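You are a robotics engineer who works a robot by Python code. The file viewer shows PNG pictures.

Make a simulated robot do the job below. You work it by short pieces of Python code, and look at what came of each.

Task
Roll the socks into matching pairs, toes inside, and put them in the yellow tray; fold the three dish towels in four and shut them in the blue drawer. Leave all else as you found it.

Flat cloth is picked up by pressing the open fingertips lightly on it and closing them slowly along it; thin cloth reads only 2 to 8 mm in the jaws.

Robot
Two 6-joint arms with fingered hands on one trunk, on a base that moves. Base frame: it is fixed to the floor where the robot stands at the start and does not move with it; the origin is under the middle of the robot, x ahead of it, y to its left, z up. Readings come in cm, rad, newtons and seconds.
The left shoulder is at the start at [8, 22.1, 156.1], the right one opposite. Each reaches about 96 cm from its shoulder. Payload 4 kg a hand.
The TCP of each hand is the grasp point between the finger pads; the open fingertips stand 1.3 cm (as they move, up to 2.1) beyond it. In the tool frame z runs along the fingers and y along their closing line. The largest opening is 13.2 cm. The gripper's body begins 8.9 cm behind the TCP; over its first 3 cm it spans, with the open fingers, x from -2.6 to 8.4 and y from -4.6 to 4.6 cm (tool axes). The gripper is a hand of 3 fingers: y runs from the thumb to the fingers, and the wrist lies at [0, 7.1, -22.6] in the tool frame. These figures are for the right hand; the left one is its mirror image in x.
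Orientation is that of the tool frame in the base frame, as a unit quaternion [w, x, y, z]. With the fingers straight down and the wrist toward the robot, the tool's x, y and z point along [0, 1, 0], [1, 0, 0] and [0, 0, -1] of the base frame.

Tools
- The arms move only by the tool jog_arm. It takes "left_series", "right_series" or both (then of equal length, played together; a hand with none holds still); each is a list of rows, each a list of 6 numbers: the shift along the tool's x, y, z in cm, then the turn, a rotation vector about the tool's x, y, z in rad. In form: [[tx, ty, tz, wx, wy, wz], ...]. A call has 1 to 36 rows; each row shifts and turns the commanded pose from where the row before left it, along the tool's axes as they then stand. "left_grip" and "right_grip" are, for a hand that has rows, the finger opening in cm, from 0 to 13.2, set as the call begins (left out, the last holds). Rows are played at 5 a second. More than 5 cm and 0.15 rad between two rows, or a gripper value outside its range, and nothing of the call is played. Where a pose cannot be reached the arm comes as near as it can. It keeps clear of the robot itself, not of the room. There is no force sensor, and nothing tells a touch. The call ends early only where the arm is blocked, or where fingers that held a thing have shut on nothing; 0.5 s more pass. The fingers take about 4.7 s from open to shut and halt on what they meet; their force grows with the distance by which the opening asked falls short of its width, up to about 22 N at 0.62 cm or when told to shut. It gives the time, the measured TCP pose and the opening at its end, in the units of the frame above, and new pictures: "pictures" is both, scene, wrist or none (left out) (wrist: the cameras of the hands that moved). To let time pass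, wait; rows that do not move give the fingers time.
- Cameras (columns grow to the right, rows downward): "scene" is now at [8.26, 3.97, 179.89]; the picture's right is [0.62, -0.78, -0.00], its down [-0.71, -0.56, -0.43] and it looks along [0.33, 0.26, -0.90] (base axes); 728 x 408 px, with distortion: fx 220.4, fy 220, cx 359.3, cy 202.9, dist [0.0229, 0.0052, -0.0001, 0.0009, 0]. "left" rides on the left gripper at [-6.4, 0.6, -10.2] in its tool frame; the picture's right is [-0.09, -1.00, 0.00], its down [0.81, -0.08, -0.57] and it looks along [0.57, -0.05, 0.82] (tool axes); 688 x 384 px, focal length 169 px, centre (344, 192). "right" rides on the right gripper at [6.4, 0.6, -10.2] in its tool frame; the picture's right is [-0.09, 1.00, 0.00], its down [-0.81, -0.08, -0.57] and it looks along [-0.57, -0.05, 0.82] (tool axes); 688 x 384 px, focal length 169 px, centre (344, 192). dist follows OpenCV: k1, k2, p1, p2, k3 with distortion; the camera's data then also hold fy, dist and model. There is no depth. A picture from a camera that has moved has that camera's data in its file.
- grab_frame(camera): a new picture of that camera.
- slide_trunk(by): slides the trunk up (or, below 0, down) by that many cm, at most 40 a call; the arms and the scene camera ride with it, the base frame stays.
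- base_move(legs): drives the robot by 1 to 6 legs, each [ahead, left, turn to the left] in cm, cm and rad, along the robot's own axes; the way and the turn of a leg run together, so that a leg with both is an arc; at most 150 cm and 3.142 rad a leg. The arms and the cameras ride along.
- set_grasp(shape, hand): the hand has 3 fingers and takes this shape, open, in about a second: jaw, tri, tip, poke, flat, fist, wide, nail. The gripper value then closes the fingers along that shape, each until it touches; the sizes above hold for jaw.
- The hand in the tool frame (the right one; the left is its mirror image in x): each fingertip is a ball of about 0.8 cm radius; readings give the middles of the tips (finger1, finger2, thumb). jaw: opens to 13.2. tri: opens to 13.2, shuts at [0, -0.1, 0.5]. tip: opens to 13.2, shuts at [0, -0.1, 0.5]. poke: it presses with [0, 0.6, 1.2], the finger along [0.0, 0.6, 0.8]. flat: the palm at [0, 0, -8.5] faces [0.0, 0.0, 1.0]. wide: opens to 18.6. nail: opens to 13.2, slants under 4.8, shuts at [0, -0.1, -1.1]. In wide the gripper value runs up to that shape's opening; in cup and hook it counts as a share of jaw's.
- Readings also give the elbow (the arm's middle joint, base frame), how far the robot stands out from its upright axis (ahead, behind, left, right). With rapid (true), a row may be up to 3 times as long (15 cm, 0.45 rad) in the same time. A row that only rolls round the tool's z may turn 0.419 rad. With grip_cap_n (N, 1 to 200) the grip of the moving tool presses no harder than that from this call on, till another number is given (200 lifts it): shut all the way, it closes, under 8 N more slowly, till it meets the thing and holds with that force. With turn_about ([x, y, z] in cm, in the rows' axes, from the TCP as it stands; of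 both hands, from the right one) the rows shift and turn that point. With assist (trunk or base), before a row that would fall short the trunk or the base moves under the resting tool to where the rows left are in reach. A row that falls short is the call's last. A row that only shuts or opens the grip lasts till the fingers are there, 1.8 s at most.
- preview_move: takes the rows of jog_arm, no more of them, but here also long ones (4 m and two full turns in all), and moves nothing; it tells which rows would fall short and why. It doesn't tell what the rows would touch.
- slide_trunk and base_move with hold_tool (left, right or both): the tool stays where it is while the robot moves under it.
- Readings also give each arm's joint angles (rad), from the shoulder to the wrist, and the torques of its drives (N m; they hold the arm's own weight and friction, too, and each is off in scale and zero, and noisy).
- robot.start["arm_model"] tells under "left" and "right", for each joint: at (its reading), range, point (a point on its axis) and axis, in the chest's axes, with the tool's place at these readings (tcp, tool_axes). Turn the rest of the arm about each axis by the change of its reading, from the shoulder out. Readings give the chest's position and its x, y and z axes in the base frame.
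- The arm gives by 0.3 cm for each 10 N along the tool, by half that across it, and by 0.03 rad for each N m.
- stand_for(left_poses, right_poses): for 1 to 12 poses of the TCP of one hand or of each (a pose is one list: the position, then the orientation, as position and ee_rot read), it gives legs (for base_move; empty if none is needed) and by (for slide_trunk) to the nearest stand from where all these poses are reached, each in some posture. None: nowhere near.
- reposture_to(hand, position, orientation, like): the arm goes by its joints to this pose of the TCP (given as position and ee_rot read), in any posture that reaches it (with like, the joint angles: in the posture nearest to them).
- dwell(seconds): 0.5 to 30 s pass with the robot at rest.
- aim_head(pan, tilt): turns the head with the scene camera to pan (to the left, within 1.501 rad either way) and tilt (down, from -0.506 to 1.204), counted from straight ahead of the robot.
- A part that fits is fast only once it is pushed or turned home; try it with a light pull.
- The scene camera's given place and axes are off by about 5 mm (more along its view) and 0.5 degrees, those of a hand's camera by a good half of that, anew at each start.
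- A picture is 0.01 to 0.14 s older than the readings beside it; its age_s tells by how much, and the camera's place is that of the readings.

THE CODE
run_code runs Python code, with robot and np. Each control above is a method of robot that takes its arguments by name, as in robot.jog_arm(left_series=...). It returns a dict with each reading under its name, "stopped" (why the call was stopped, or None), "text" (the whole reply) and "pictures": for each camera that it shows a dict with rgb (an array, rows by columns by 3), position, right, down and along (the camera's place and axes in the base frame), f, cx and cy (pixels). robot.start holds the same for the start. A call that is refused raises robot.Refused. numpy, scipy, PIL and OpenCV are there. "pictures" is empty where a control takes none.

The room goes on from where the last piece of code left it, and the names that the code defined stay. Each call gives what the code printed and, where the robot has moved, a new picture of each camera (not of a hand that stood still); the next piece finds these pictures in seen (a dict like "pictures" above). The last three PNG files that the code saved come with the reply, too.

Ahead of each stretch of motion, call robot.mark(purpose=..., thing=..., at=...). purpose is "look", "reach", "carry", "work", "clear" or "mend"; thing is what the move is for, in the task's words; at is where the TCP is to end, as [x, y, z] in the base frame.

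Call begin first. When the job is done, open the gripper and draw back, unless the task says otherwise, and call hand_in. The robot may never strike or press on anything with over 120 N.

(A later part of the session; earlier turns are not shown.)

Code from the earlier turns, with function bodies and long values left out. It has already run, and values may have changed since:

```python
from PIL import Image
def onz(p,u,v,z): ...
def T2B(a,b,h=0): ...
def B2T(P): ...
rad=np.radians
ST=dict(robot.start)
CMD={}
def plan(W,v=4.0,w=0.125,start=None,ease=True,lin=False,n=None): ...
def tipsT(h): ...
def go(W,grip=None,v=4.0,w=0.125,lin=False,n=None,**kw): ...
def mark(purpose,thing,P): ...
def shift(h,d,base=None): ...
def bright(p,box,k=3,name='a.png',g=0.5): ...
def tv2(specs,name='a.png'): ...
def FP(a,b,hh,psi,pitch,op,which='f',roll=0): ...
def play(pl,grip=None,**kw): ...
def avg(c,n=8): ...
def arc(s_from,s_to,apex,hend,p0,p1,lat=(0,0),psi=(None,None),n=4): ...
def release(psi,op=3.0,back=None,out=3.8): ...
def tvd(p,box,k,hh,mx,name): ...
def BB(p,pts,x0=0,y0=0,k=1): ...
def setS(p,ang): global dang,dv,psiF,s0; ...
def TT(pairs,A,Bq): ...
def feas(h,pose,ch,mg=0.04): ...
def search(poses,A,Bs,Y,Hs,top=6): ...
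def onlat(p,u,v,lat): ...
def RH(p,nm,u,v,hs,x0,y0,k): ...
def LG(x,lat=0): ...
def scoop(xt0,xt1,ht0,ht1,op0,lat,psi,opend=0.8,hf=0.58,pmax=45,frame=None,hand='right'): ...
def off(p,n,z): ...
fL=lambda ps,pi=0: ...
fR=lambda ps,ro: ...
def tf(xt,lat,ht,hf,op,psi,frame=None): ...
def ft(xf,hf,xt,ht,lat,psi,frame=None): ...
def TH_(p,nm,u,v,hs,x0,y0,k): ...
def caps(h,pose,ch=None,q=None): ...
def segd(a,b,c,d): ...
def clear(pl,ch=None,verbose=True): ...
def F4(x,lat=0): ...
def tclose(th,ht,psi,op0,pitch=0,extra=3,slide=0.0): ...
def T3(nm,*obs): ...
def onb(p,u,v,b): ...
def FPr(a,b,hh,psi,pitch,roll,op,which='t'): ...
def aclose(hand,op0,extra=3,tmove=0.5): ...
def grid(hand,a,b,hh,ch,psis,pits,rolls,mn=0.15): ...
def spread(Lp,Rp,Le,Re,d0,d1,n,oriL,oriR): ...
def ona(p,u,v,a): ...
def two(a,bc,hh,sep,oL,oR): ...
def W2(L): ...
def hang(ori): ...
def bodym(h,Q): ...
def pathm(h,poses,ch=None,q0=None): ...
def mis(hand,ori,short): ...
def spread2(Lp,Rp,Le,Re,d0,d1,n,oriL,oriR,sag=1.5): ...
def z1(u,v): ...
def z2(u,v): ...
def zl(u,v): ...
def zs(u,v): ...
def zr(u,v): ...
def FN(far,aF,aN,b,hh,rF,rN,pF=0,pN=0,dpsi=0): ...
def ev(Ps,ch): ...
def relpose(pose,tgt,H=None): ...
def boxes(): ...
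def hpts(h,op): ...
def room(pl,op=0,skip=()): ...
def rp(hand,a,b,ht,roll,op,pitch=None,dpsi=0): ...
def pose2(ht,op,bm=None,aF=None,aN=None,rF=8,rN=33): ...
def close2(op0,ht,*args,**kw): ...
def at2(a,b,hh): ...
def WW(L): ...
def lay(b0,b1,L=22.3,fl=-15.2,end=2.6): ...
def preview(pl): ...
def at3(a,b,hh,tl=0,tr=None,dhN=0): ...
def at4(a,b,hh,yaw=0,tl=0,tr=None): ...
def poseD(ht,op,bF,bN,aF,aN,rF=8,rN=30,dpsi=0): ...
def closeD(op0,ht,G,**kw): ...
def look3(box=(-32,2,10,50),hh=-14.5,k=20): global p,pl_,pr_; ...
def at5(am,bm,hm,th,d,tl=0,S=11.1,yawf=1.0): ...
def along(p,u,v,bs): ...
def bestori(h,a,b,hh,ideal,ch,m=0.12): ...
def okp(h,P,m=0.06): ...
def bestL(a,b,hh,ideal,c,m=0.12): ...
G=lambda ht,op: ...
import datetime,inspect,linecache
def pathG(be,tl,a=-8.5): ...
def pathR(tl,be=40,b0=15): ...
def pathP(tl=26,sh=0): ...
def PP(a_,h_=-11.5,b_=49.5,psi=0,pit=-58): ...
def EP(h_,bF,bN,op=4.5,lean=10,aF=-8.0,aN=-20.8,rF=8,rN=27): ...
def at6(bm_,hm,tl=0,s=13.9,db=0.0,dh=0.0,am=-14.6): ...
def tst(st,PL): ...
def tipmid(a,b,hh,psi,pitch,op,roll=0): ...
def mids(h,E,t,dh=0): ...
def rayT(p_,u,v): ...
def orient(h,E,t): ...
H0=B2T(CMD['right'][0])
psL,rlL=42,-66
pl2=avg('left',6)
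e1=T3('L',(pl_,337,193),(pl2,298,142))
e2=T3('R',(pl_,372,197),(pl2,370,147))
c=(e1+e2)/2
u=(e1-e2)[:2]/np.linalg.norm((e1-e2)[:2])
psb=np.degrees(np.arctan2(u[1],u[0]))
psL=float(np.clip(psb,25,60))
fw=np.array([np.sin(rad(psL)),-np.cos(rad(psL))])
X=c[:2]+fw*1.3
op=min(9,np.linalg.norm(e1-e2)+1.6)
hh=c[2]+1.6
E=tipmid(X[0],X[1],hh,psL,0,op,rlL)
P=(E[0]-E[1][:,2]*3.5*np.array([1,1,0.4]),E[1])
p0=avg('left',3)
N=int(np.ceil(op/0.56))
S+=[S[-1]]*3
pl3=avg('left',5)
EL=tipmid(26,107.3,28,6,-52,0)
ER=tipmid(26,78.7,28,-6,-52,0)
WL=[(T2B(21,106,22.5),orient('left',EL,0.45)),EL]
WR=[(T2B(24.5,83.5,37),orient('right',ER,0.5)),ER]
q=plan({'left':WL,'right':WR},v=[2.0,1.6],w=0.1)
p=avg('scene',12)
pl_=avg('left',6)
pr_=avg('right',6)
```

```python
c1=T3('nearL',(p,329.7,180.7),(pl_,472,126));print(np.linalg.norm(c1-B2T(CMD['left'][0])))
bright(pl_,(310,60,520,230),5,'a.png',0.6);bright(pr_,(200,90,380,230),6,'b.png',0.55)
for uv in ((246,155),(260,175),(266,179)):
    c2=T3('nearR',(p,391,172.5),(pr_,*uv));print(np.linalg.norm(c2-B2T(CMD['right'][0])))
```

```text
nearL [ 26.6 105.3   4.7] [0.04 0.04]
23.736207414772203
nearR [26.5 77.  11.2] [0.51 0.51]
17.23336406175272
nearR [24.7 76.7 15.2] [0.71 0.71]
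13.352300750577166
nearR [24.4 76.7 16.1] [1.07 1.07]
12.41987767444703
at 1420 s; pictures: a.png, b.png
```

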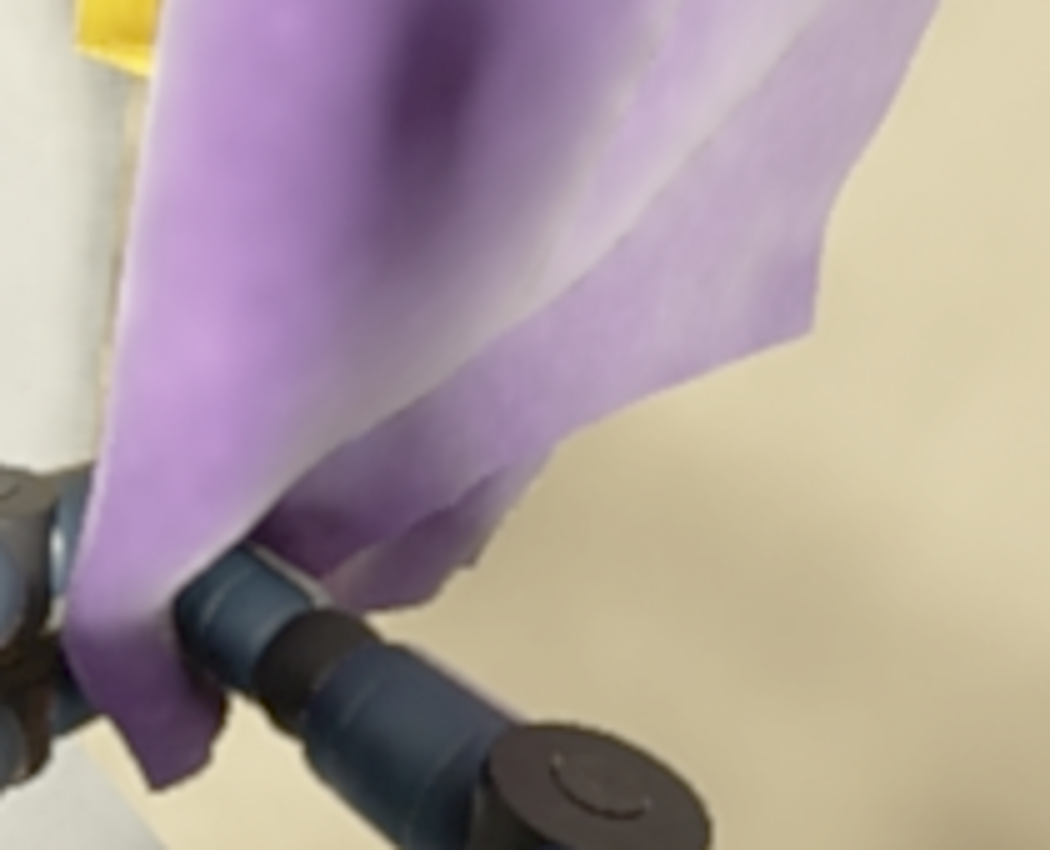

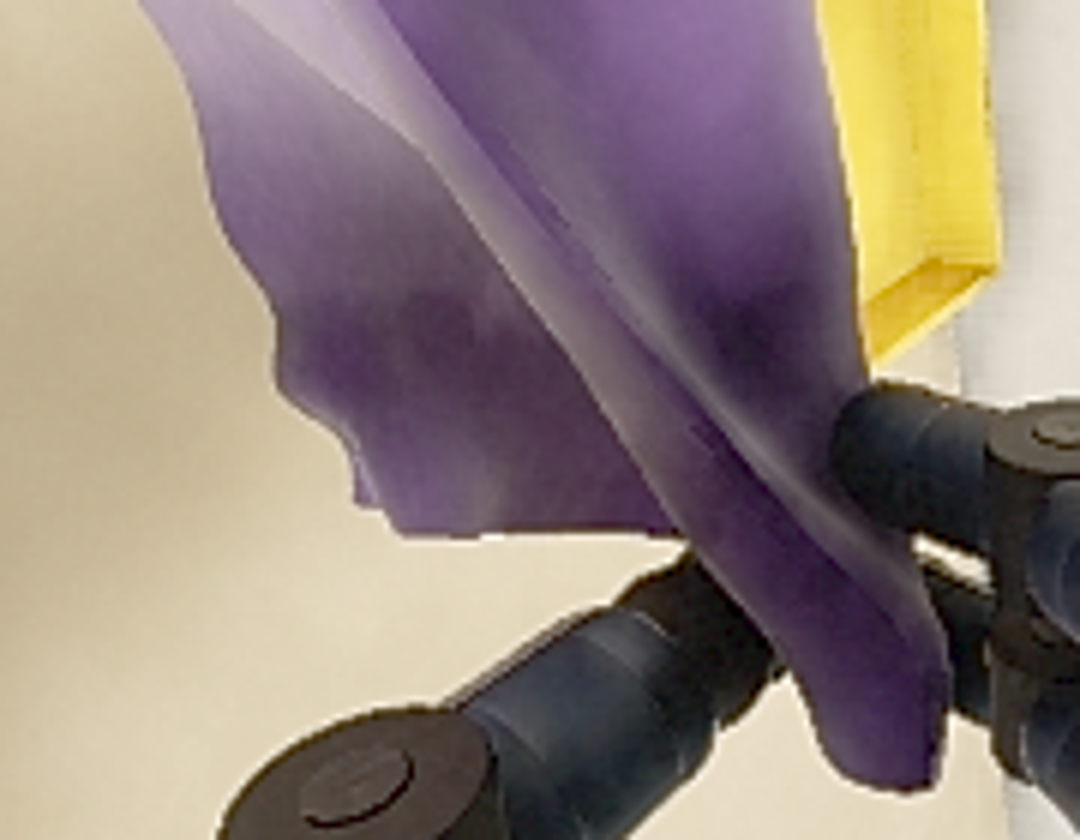

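```python
def two2(aL,hL,aR,hR,pit,D=28.4,bc=93):
    s=np.sqrt(D*D-(aL-aR)**2-(hL-hR)**2)
    return {'left':tipmid(aL,bc+s/2,hL,6,pit,0),'right':tipmid(aR,bc-s/2,hR,-6,pit,0)}
K=[(34,26,34,24,-52),(34,22.3,35,20,-50),(30,18.8,34.5,17.3,-48),(27,15,32,14.8,-46),(30,13,30,12.5,-44),(33.5,11.6,28.5,10.5,-42),(32,8.8,26,8,-40),(28,5,23,4.6,-37),(24.2,2.2,20,2.1,-35)]
q=plan(WW([two2(*k) for k in K]),v=[2,1.5,1.5,1.5,1.3,1.3,1.3,1.4,1.2],w=0.08)
print([pathm(h,q[h]) for h in q],room(q,0))
mark('work','purple dish towel',q['left'][-1])
play(q)
p=avg('scene',12);pl_=avg('left',6);pr_=avg('right',6)
tv2([(p,(8,44,68,118),20,0.3,0.7)],'c.png')
Image.fromarray((255*(np.hstack([pl_['rgb'],pr_['rgb']])/255.)**0.6).astype(np.uint8)).save('b.png')
```

```text
[(0.18, 16.2, 0.1), (0.19, 15.4, 0.1)] [('left', (1.4, 31, 'tip', 'top')), ('right', (1.3, 31, 'tip', 'top'))]
left T [ 24.06 106.92   2.53] err [ 0.08 -0.11 -0.09] rot 0.003 open 0.0 tips h [2.35 2.33 1.71]
right T [19.84 78.98  2.47] err [ 0.07 -0.01 -0.05] rot 0.003 open 0.0 tips h [2.38 2.26 1.83]
at 1427 s; pictures: scene, right, left, c.png, b.png
```

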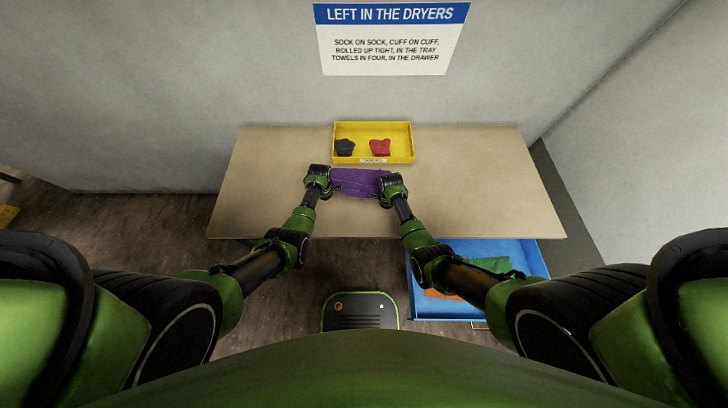

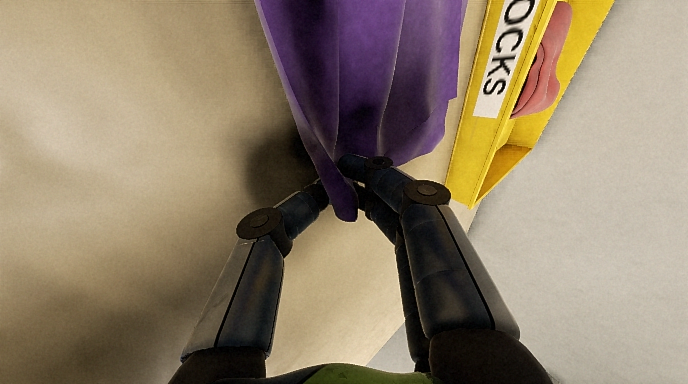

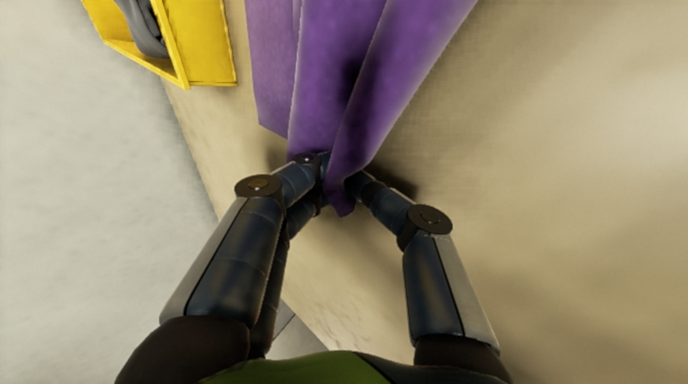

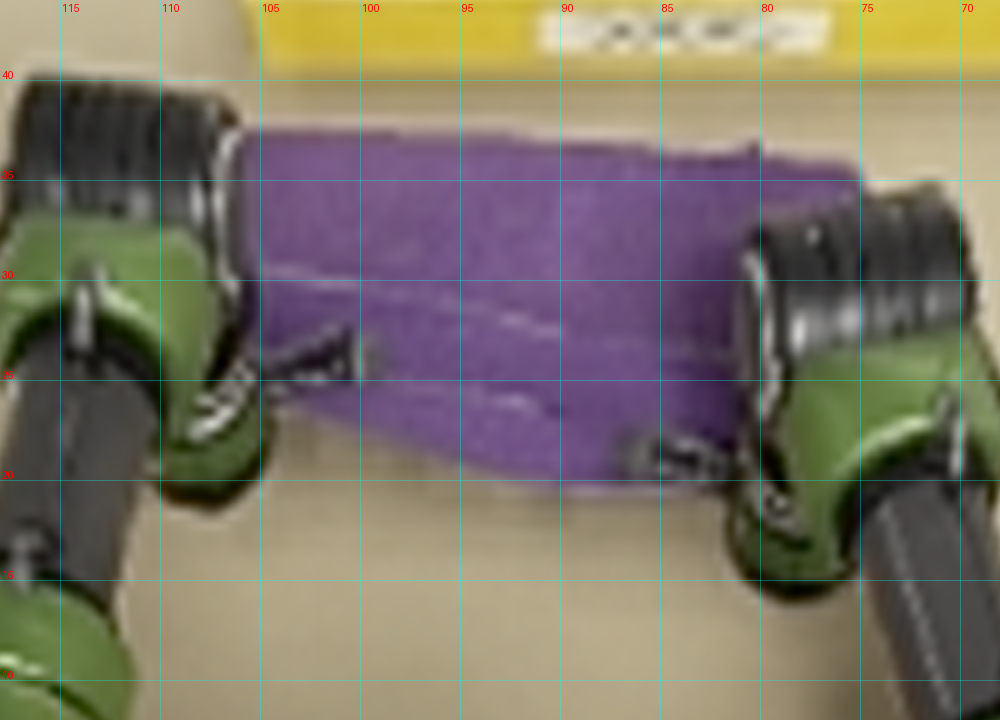

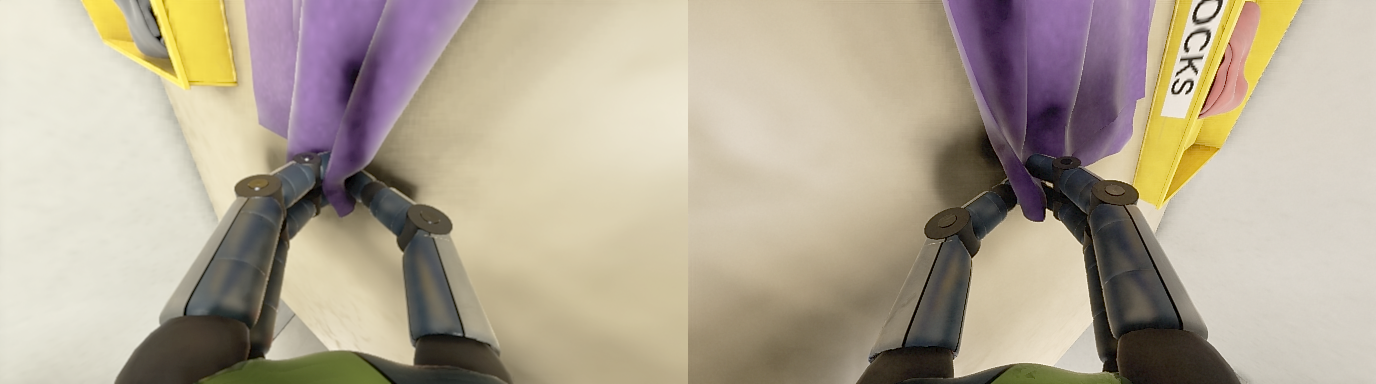

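```python
pl_=avg('left',14);pr_=avg('right',12)
def cst(p_,box,k,name):
    im=p_['rgb'][box[1]:box[3],box[0]:box[2]].astype(float);g=im[...,2]*0.5+im[...,0]*0.5
    m=(im[...,2]>im[...,1]*1.1);lo,hi=np.percentile(g[m],[2,99]);o=np.clip((g-lo)/(hi-lo),0,1)**0.8
    Image.fromarray((o*255).astype(np.uint8)).resize(((box[2]-box[0])*k,(box[3]-box[1])*k),Image.BICUBIC).save(name)
cst(pl_,(230,0,400,180),6,'a.png');cst(pr_,(300,0,480,180),6,'b.png')
print(np.round(onz(pl_,258,124,0),1) if False else '',[np.round(o+d*(0.1-o[2])/d[2],1) for o,d in (rayT(pl_,258,124),rayT(pr_,457,97),rayT(pr_,440,140),rayT(pr_,395,166))])
```

```text
[array([ 37.7, 107.5,   0.1]), array([38.3, 79.9,  0.1]), array([36.2, 75.5,  0.1]), array([27.8, 75.7,  0.1])]
at 1427 s; pictures: a.png, b.png
```

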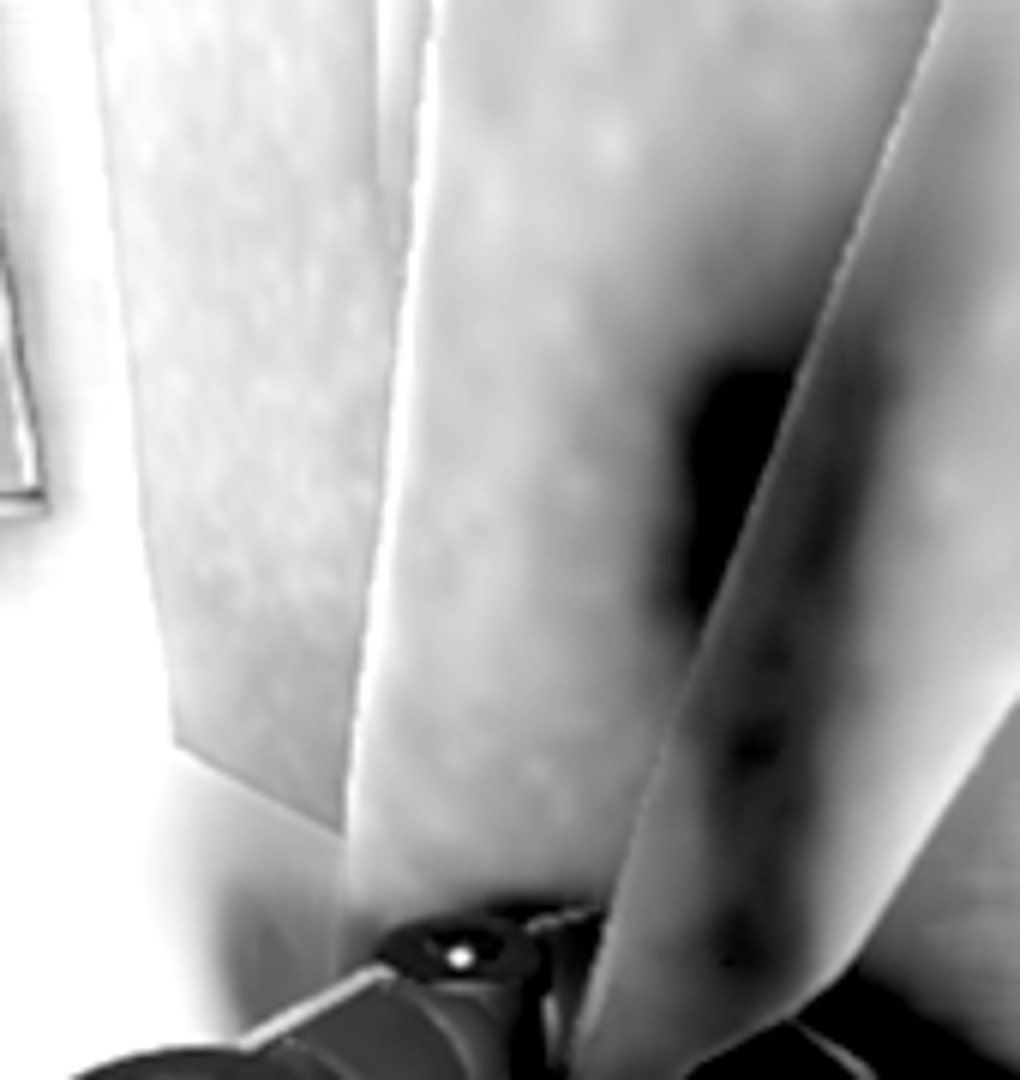

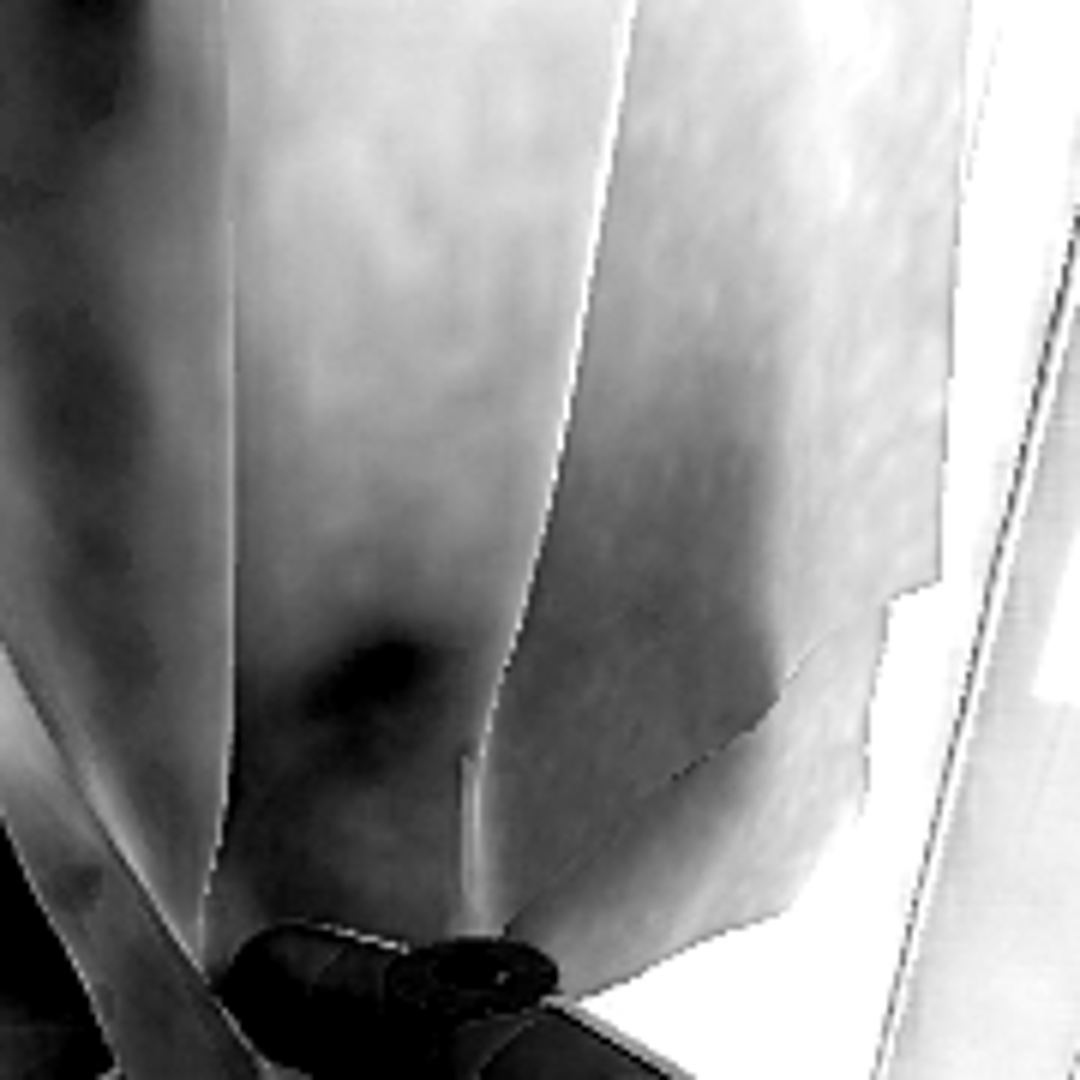

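```python
K=[(26,9,23,9,-40),(24,19,22,17,-46),(16,26.5,16,23,-50),(8,25.5,9,21,-50),(7.5,22.3,9,18.5,-48),(11.5,18.6,10.5,16,-44),(17,14,15,12.3,-36),(23,8.5,21,7.3,-26),(28.5,3.6,26.5,3.2,-16),(30,2.3,28,2.3,-12)]
q=plan(WW([two2(*k) for k in K]),v=[2,2.4,2.6,2.2,1.5,1.6,1.8,1.8,1.6,1.0],w=0.09)
print([pathm(h,q[h]) for h in q],room(q,0))
mark('mend','purple dish towel',q['left'][-1])
play(q)
p=avg('scene',10);pl_=avg('left',6);pr_=avg('right',6)
tv2([(p,(0,40,68,118),20,0.3,0.7)],'c.png')
Image.fromarray((255*(np.hstack([pl_['rgb'],pr_['rgb']])/255.)**0.6).astype(np.uint8)).save('b.png')
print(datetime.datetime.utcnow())
```

```text
[(-9, -9, 9), (-9, -9, 9)] [('left', (1.8, 37, 'tip', 'top')), ('right', (1.8, 37, 'tip', 'top'))]
left hand would fall short: row 32, 33, 34, 35, 36 (row 32: the arm is stretched; short by 0.3 cm and 0.0 rad; the last pose is in reach with the trunk moved by -15.0 cm; with assist the robot looks for a place from which the rows are in reach)
right hand would fall short: row 33, 34, 35, 36 (row 33: the arm is stretched; short by 1.1 cm and 0.035 rad; the last pose is in reach with the trunk moved by -15.0 cm; with assist the robot looks for a place from which the rows are in reach)
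left fingertips at the last pose, as now bent (base frame): [[94.7, 89.8, 84.8], [94.7, 92.2, 84.7], [93.4, 91.
left out of reach at 33
right out of reach at 34
Traceback (most recent call last):
  File "code507", line 5, in <module>
    play(q)
    ~~~~^^^
  File "code31", line 12, in play
    raise RuntimeError('preview says short')
RuntimeError: preview says short
at 1427 s; pictures: scene
```

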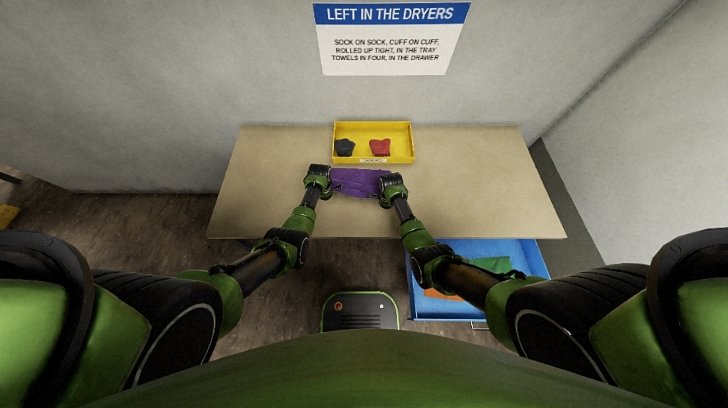

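```python
for sh,pe in ((4,-24),(5.5,-20),(5.5,-28),(4,-32)):
    K=[(26,9,23,9,-40),(23,19,21,17,-50),(14,26.5,14,23,-62),(8-sh,25.5,9-sh,21,-66),(7.5-sh,22.3,9-sh,18.5,-62),(11.5-sh,18.6,10.5-sh,16,-54),(17-sh,14,15-sh,12.3,-44),(23-sh,8.5,21-sh,7.3,-34),(28.5-sh,3.6,26.5-sh,3.2,pe-3),(30-sh,2.3,28-sh,2.3,pe)]
    q=plan(WW([two2(*k) for k in K]),v=[2.2,2.6,2.8,2.4,1.6,1.7,1.9,1.9,1.7,1.1],w=0.1)
    m=[pathm(h,q[h]) for h in q];print(sh,pe,len(q['left']),m)
    if min(x[0] for x in m)>0.03 and max(x[2] for x in m)<0.3: break
mark('mend','purple dish towel',q['left'][-1])
play(q)
p=avg('scene',10);pl_=avg('left',6);pr_=avg('right',6)
tv2([(p,(-2,38,68,118),20,0.3,0.7)],'c.png')
Image.fromarray((255*(np.hstack([pl_['rgb'],pr_['rgb']])/255.)**0.6).astype(np.uint8)).save('b.png')
```

```text
4 -24 37 [(0.25, 3.2, 0.2), (0.34, 3.0, 0.14)]
left T [ 25.92 107.08   2.64] err [ 0.06 -0.08 -0.11] rot 0.004 open 0.0 tips h [2.3  2.31 1.85]
right T [23.97 78.84  2.62] err [ 0.11 -0.02 -0.13] rot 0.002 open 0.0 tips h [2.36 2.23 1.99]
at 1437 s; pictures: scene, right, left, c.png, b.png
```

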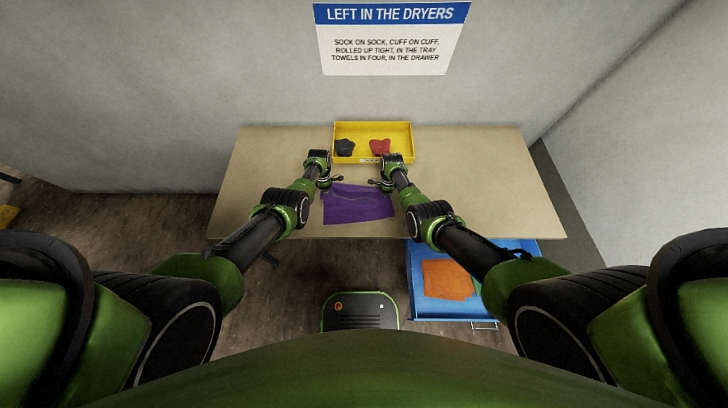

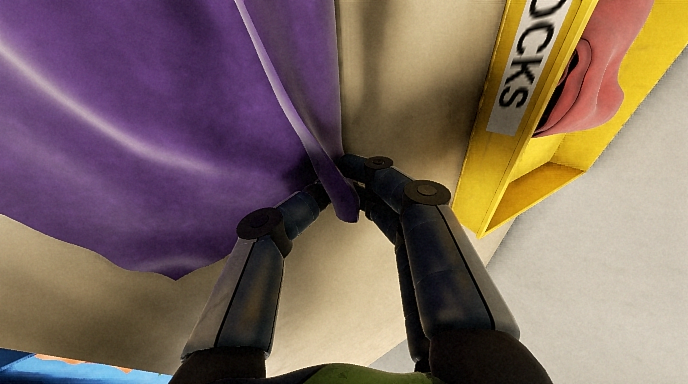

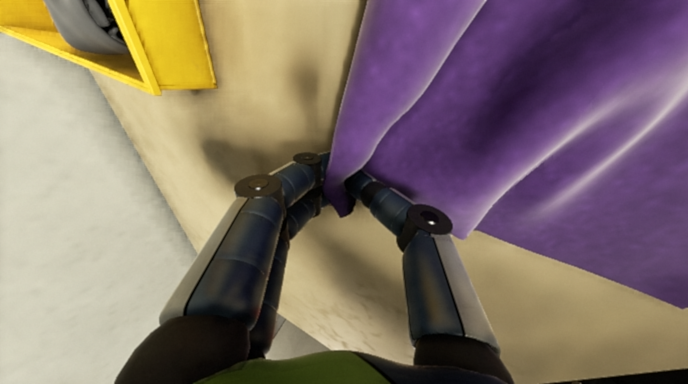

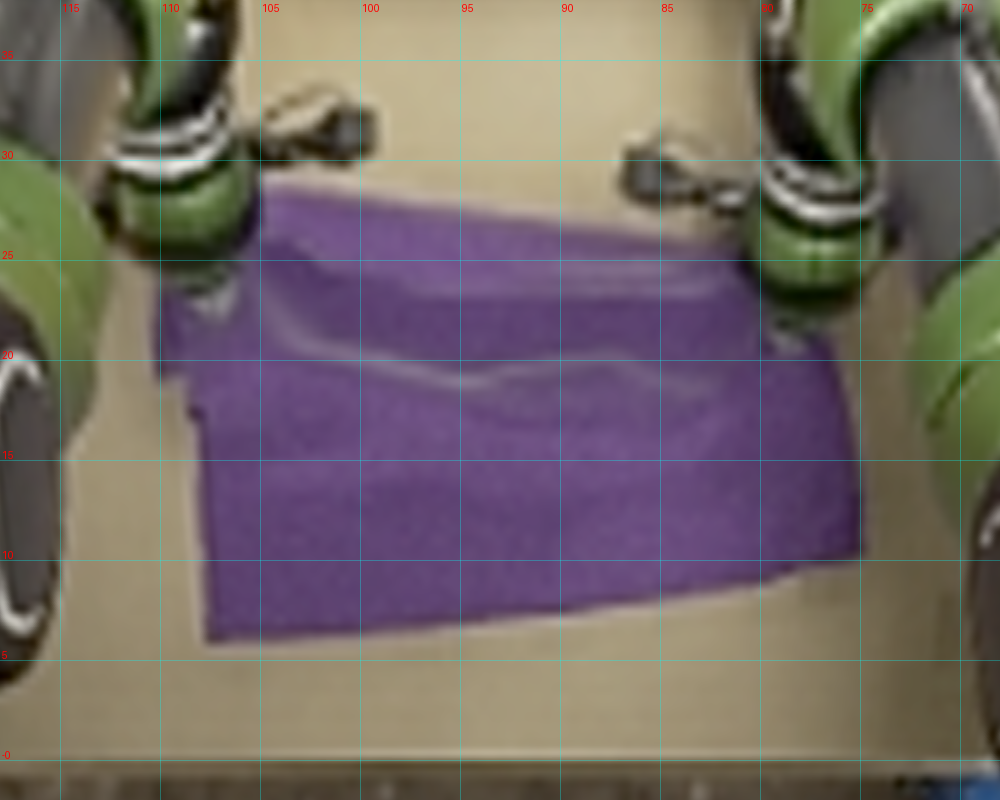

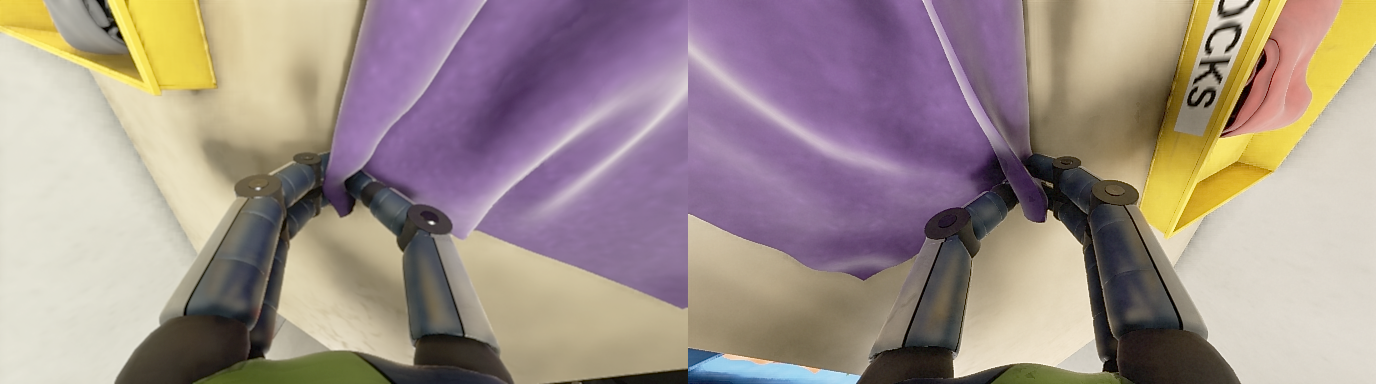

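```python
bL=107.1
go({'left':[tipmid(21.2,bL-0.1,2.5,6,-20,0)]},v=1.0)
p0=avg('left',4);bright(p0,(280,0,688,330),3,'b.png',0.6)
play(plan({'left':[tipmid(22.3,bL-0.1,3.2,6,-18,3.2)]},n=6,ease=False),grip={'left':3.2})
go({'left':[tipmid(23.5,bL,7,6,-18,3.2),tipmid(19,bL-1,10.5,6,-20,4.5)]},v=[1.4,2],grip={'left':4.5})
p=avg('scene',8);pl_=avg('left',6);pr_=avg('right',6)
bright(pl_,(230,0,560,280),4,'a.png',0.6)
tv2([(p,(2,32,90,116),26,1.5,0.7),(pl_,(2,32,90,116),26,1.5,0.7)],'c.png')
print(np.round(B2T(np.array(pl_['position'])),1))
```

```text
left T [ 21.17 106.9    2.88] err [ 0.08 -0.1  -0.08] rot 0.005 open 0.0 tips h [2.49 2.5  2.12]
left T [ 22.29 106.91   3.62] err [ 0.08 -0.09 -0.05] rot 0.007 open 3.3 tips h [3.89 3.9  2.44]
left T [ 18.88 106.    10.87] err [-0.01 -0.08 -0.09] rot 0.002 open 4.55 tips h [11.43 11.45  9.45]
[16.6 99.2 20.6]
at 1443 s; pictures: scene, left, b.png, a.png, c.png
```

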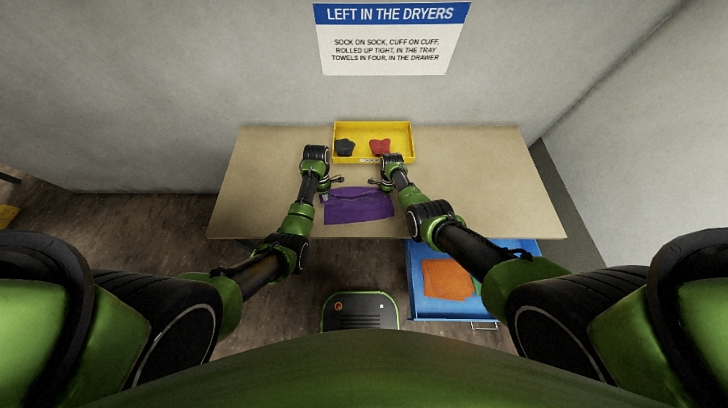

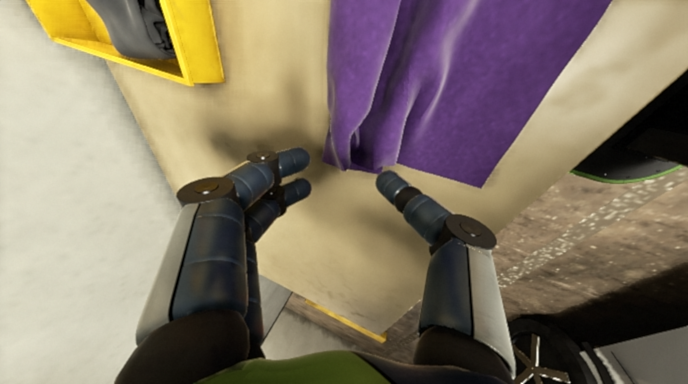

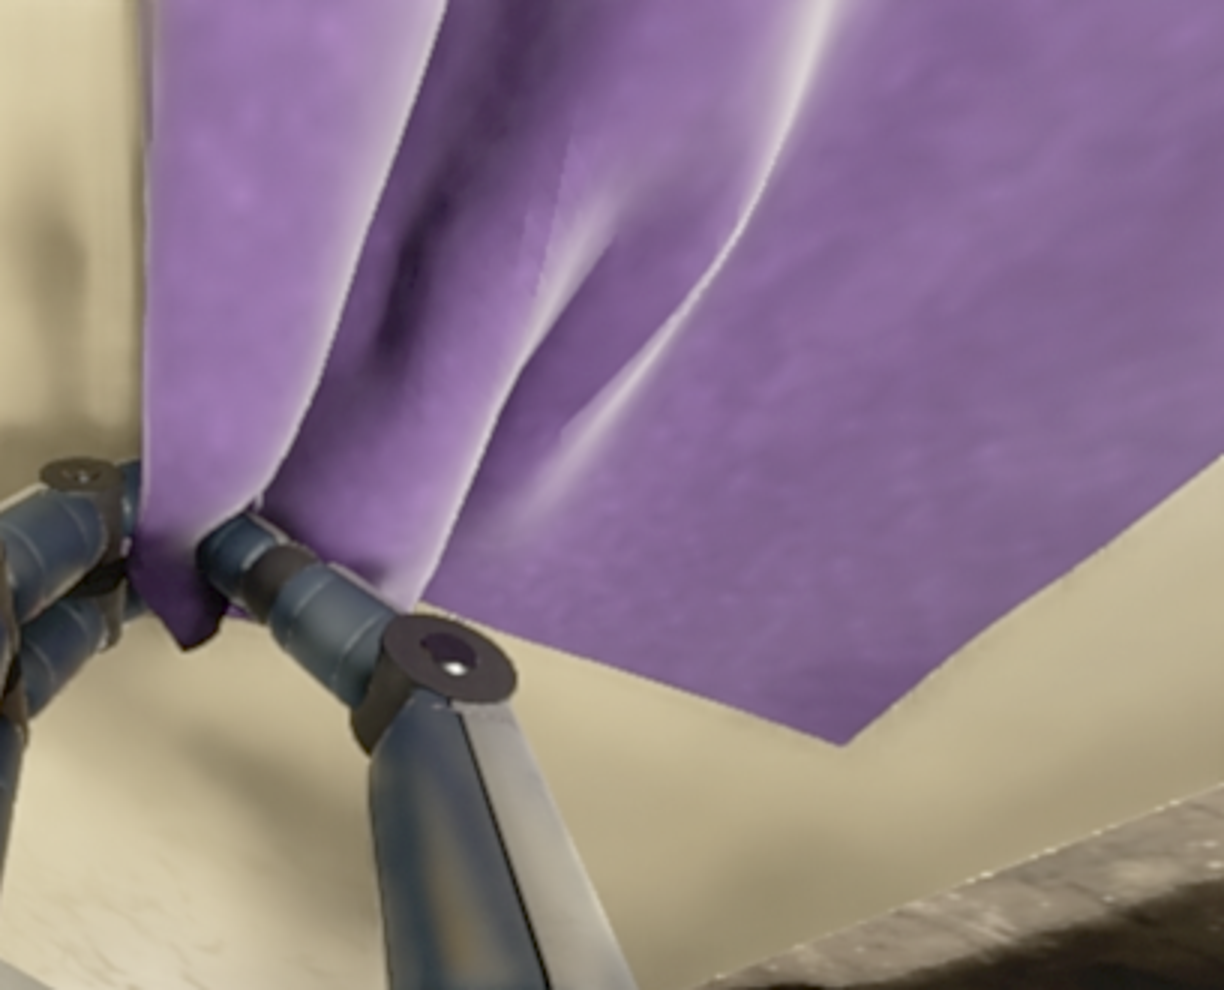

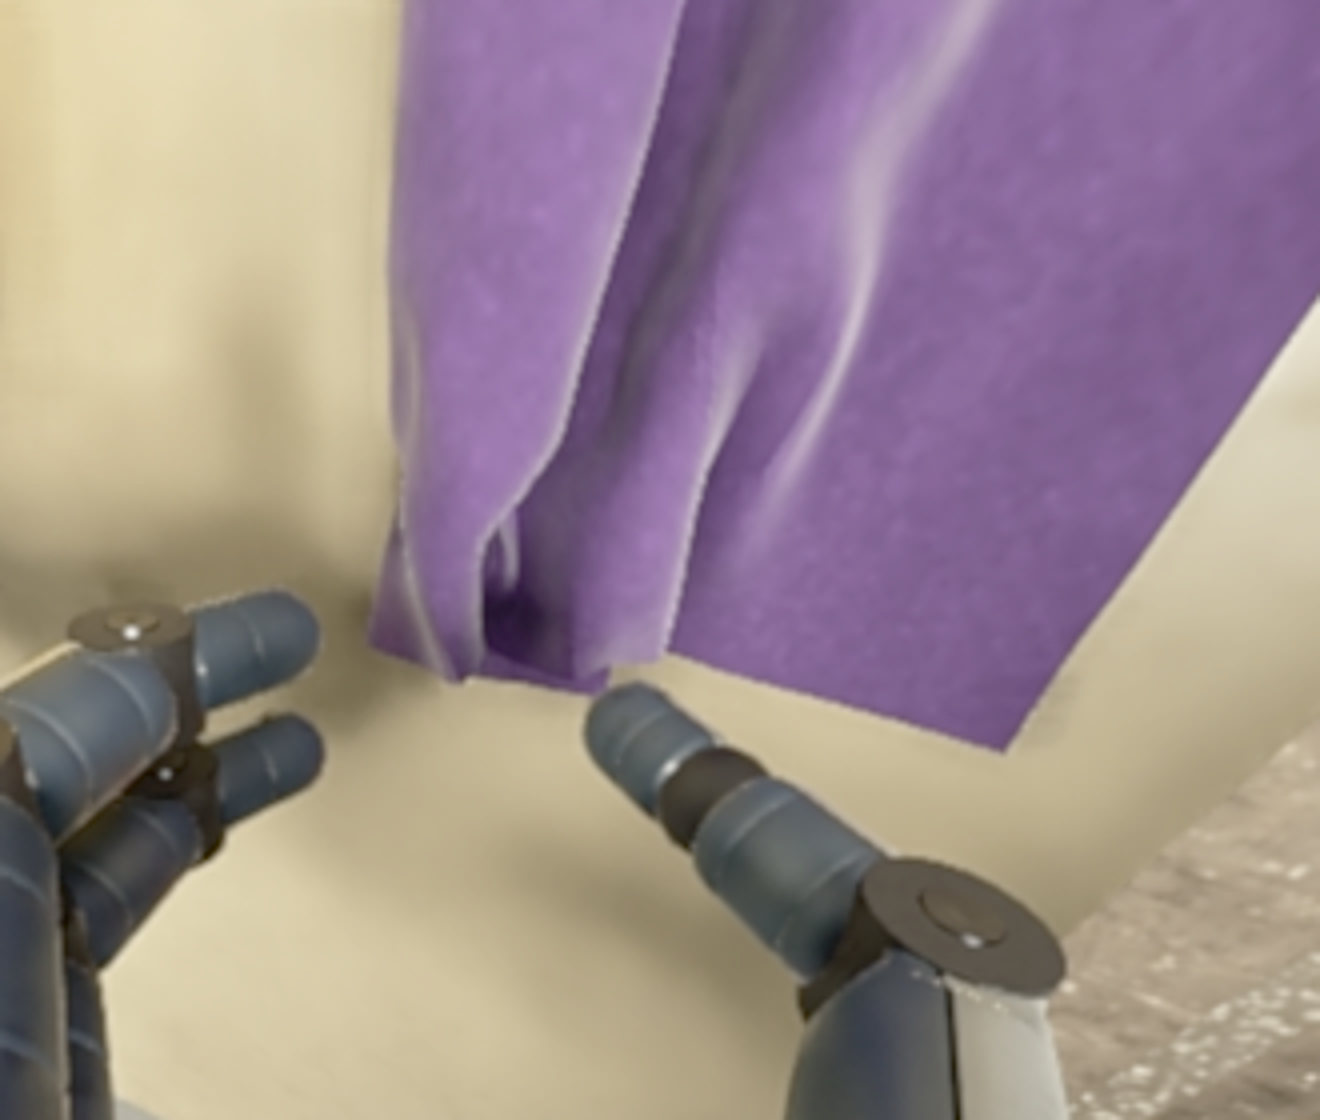

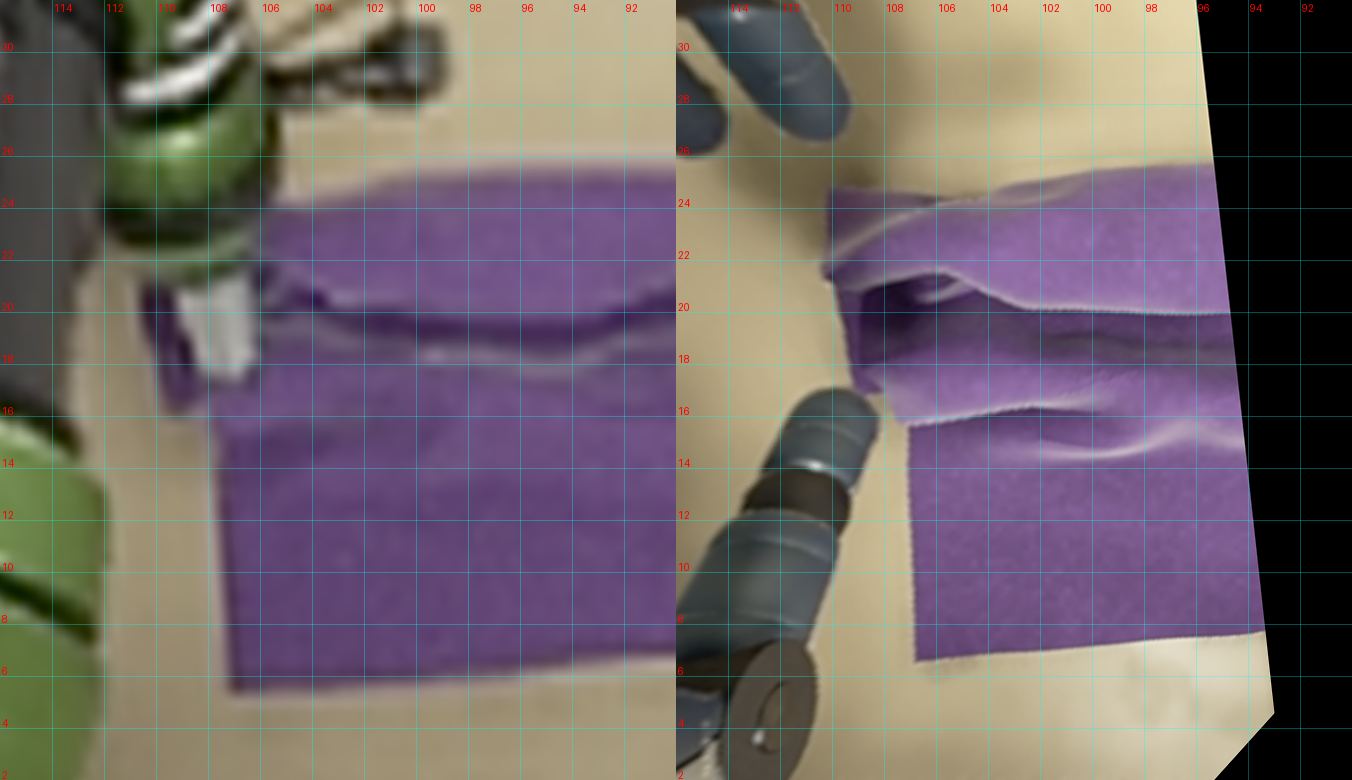

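```python
pitL=-8
def FL_(a_,h_,op): return FP(a_,106.9,h_,6,pitL,op,'f')
A=[FL_(25.3,8,9.8),FL_(25.3,2.9,9.8)]
q=plan({'left':A},v=[0.7,1.3],w=0.05);print(pathm('left',q['left']))
mark('mend','purple dish towel',A[-1])
play(q,grip={'left':9.8});print(tipsT('left'))
S=[FL_(25.3-2.0*min(1,k/12),2.9-0.5*k/18,max(0,9.8-0.56*k)) for k in range(1,19)];S+=[S[-1]]*2
play({'left':S},grip={'left':0},grip_cap_n=14);print(ST['left_fingertips'])
p0=avg('left',3);bright(p0,(230,0,560,280),3,'b.png',0.6)
D0=float(np.linalg.norm(CMD['left'][0]-CMD['right'][0]));print(D0)
K=[(24,8,24.5,9,-28),(28,16,29,19,-40),(31,18,33,22,-46)]
q=plan(WW([two2(*k,D=D0+0.1) for k in K]),v=[1.2,2.2,2],w=0.09);play(q)
p=avg('scene',8);pl_=avg('left',4)
bright(p,(290,125,430,215),8,'c.png',0.6);bright(pl_,(280,0,600,260),3,'a.png',0.6)
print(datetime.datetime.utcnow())
```

```text
(-9, -9, 9)
left out of reach at 9
Traceback (most recent call last):
  File "code510", line 6, in <module>
    play(q,grip={'left':9.8});print(tipsT('left'))
    ~~~~^^^^^^^^^^^^^^^^^^^^^
  File "code31", line 13, in play
    r=_play(pl,grip,**kw)
  File "code8", line 75, in play
    follow(h,pl[h]);raise RuntimeError('path not reachable '+h)
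                    ^^^^^^^^^^^^^^^^^^^^^^^^^^^^^^^^^^^^^^^^^^^
RuntimeError: path not reachable left
at 1443 s; pictures: scene
```

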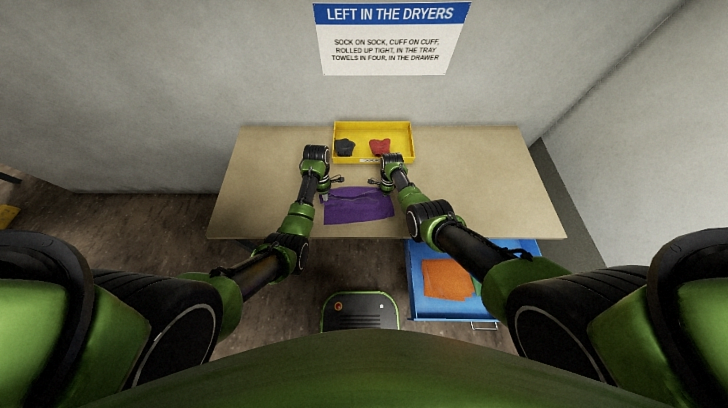

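```python
for pitL in (-12,-15,-18,-21,-24):
    def FL_(a_,op,ht=1.15):
        hf=max(2.3,ht+(op+1.66)*np.sin(rad(-pitL)));return FP(a_,106.9,hf,6,pitL,op,'f')
    A=[FL_(25.2,9.8,6.3),FL_(25.2,9.8)]
    q=plan({'left':A},v=[0.6,1.3],w=0.05)
    S=[FL_(25.2-2.2*min(1,k/16),max(0,9.8-0.56*k),1.15+0.7*min(1,k/6)) for k in range(1,19)];S+=[S[-1]]*2
    m=pathm('left',q['left']+S);print(pitL,m)
    if m[0]>0.03 and m[2]<0.2: break
mark('mend','purple dish towel',A[-1])
play(q,grip={'left':9.8});print(tipsT('left'))
play({'left':S},grip={'left':0},grip_cap_n=14);print(ST['left_fingertips'])
p0=avg('left',3);bright(p0,(230,0,560,280),3,'b.png',0.6)
D0=float(np.linalg.norm(CMD['left'][0]-CMD['right'][0]));print(D0)
K=[(24,8,24.5,9,-28),(28,16,29,19,-40),(31,18,33,22,-46)]
q=plan(WW([two2(*k,D=D0+0.1) for k in K]),v=[1.2,2.2,2],w=0.09);play(q)
p=avg('scene',8);pl_=avg('left',4)
bright(p,(290,125,430,215),8,'c.png',0.6);bright(pl_,(280,0,600,260),3,'a.png',0.6)
```

```text
-12 (-9, -9, 9)
-15 (0.05, 18.8, 0.08)
left T [ 19.64 106.25   3.08] err [ 0.02 -0.07 -0.07] rot 0.004 open 9.8 tips h [4.04 3.94 1.19]
[[ 25.37 105.67   4.04]
 [ 25.21 108.08   3.94]
 [ 14.19 105.73   1.19]]
left T [ 22.22 106.6    2.56] err [ 0.07 -0.22 -0.04] rot 0.004 open 0.0 tips h [2.14 2.09 1.74]
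[[-1.25, 0.95, 0.69], [1.19, 0.83, 0.71], [0.1, -0.95, 0.59]]
28.010799615491873
left T [ 30.7  106.6   18.34] err [-0.03 -0.24 -0.03] rot 0.002 open 0.0 tips h [18.54 18.46 17.42]
right T [32.78 79.08 22.26] err [ 0.08 -0.09 -0.11] rot 0.001 open 0.0 tips h [22.34 22.32 21.63]
at 1455 s; pictures: scene, right, left, b.png, c.png, a.png
```

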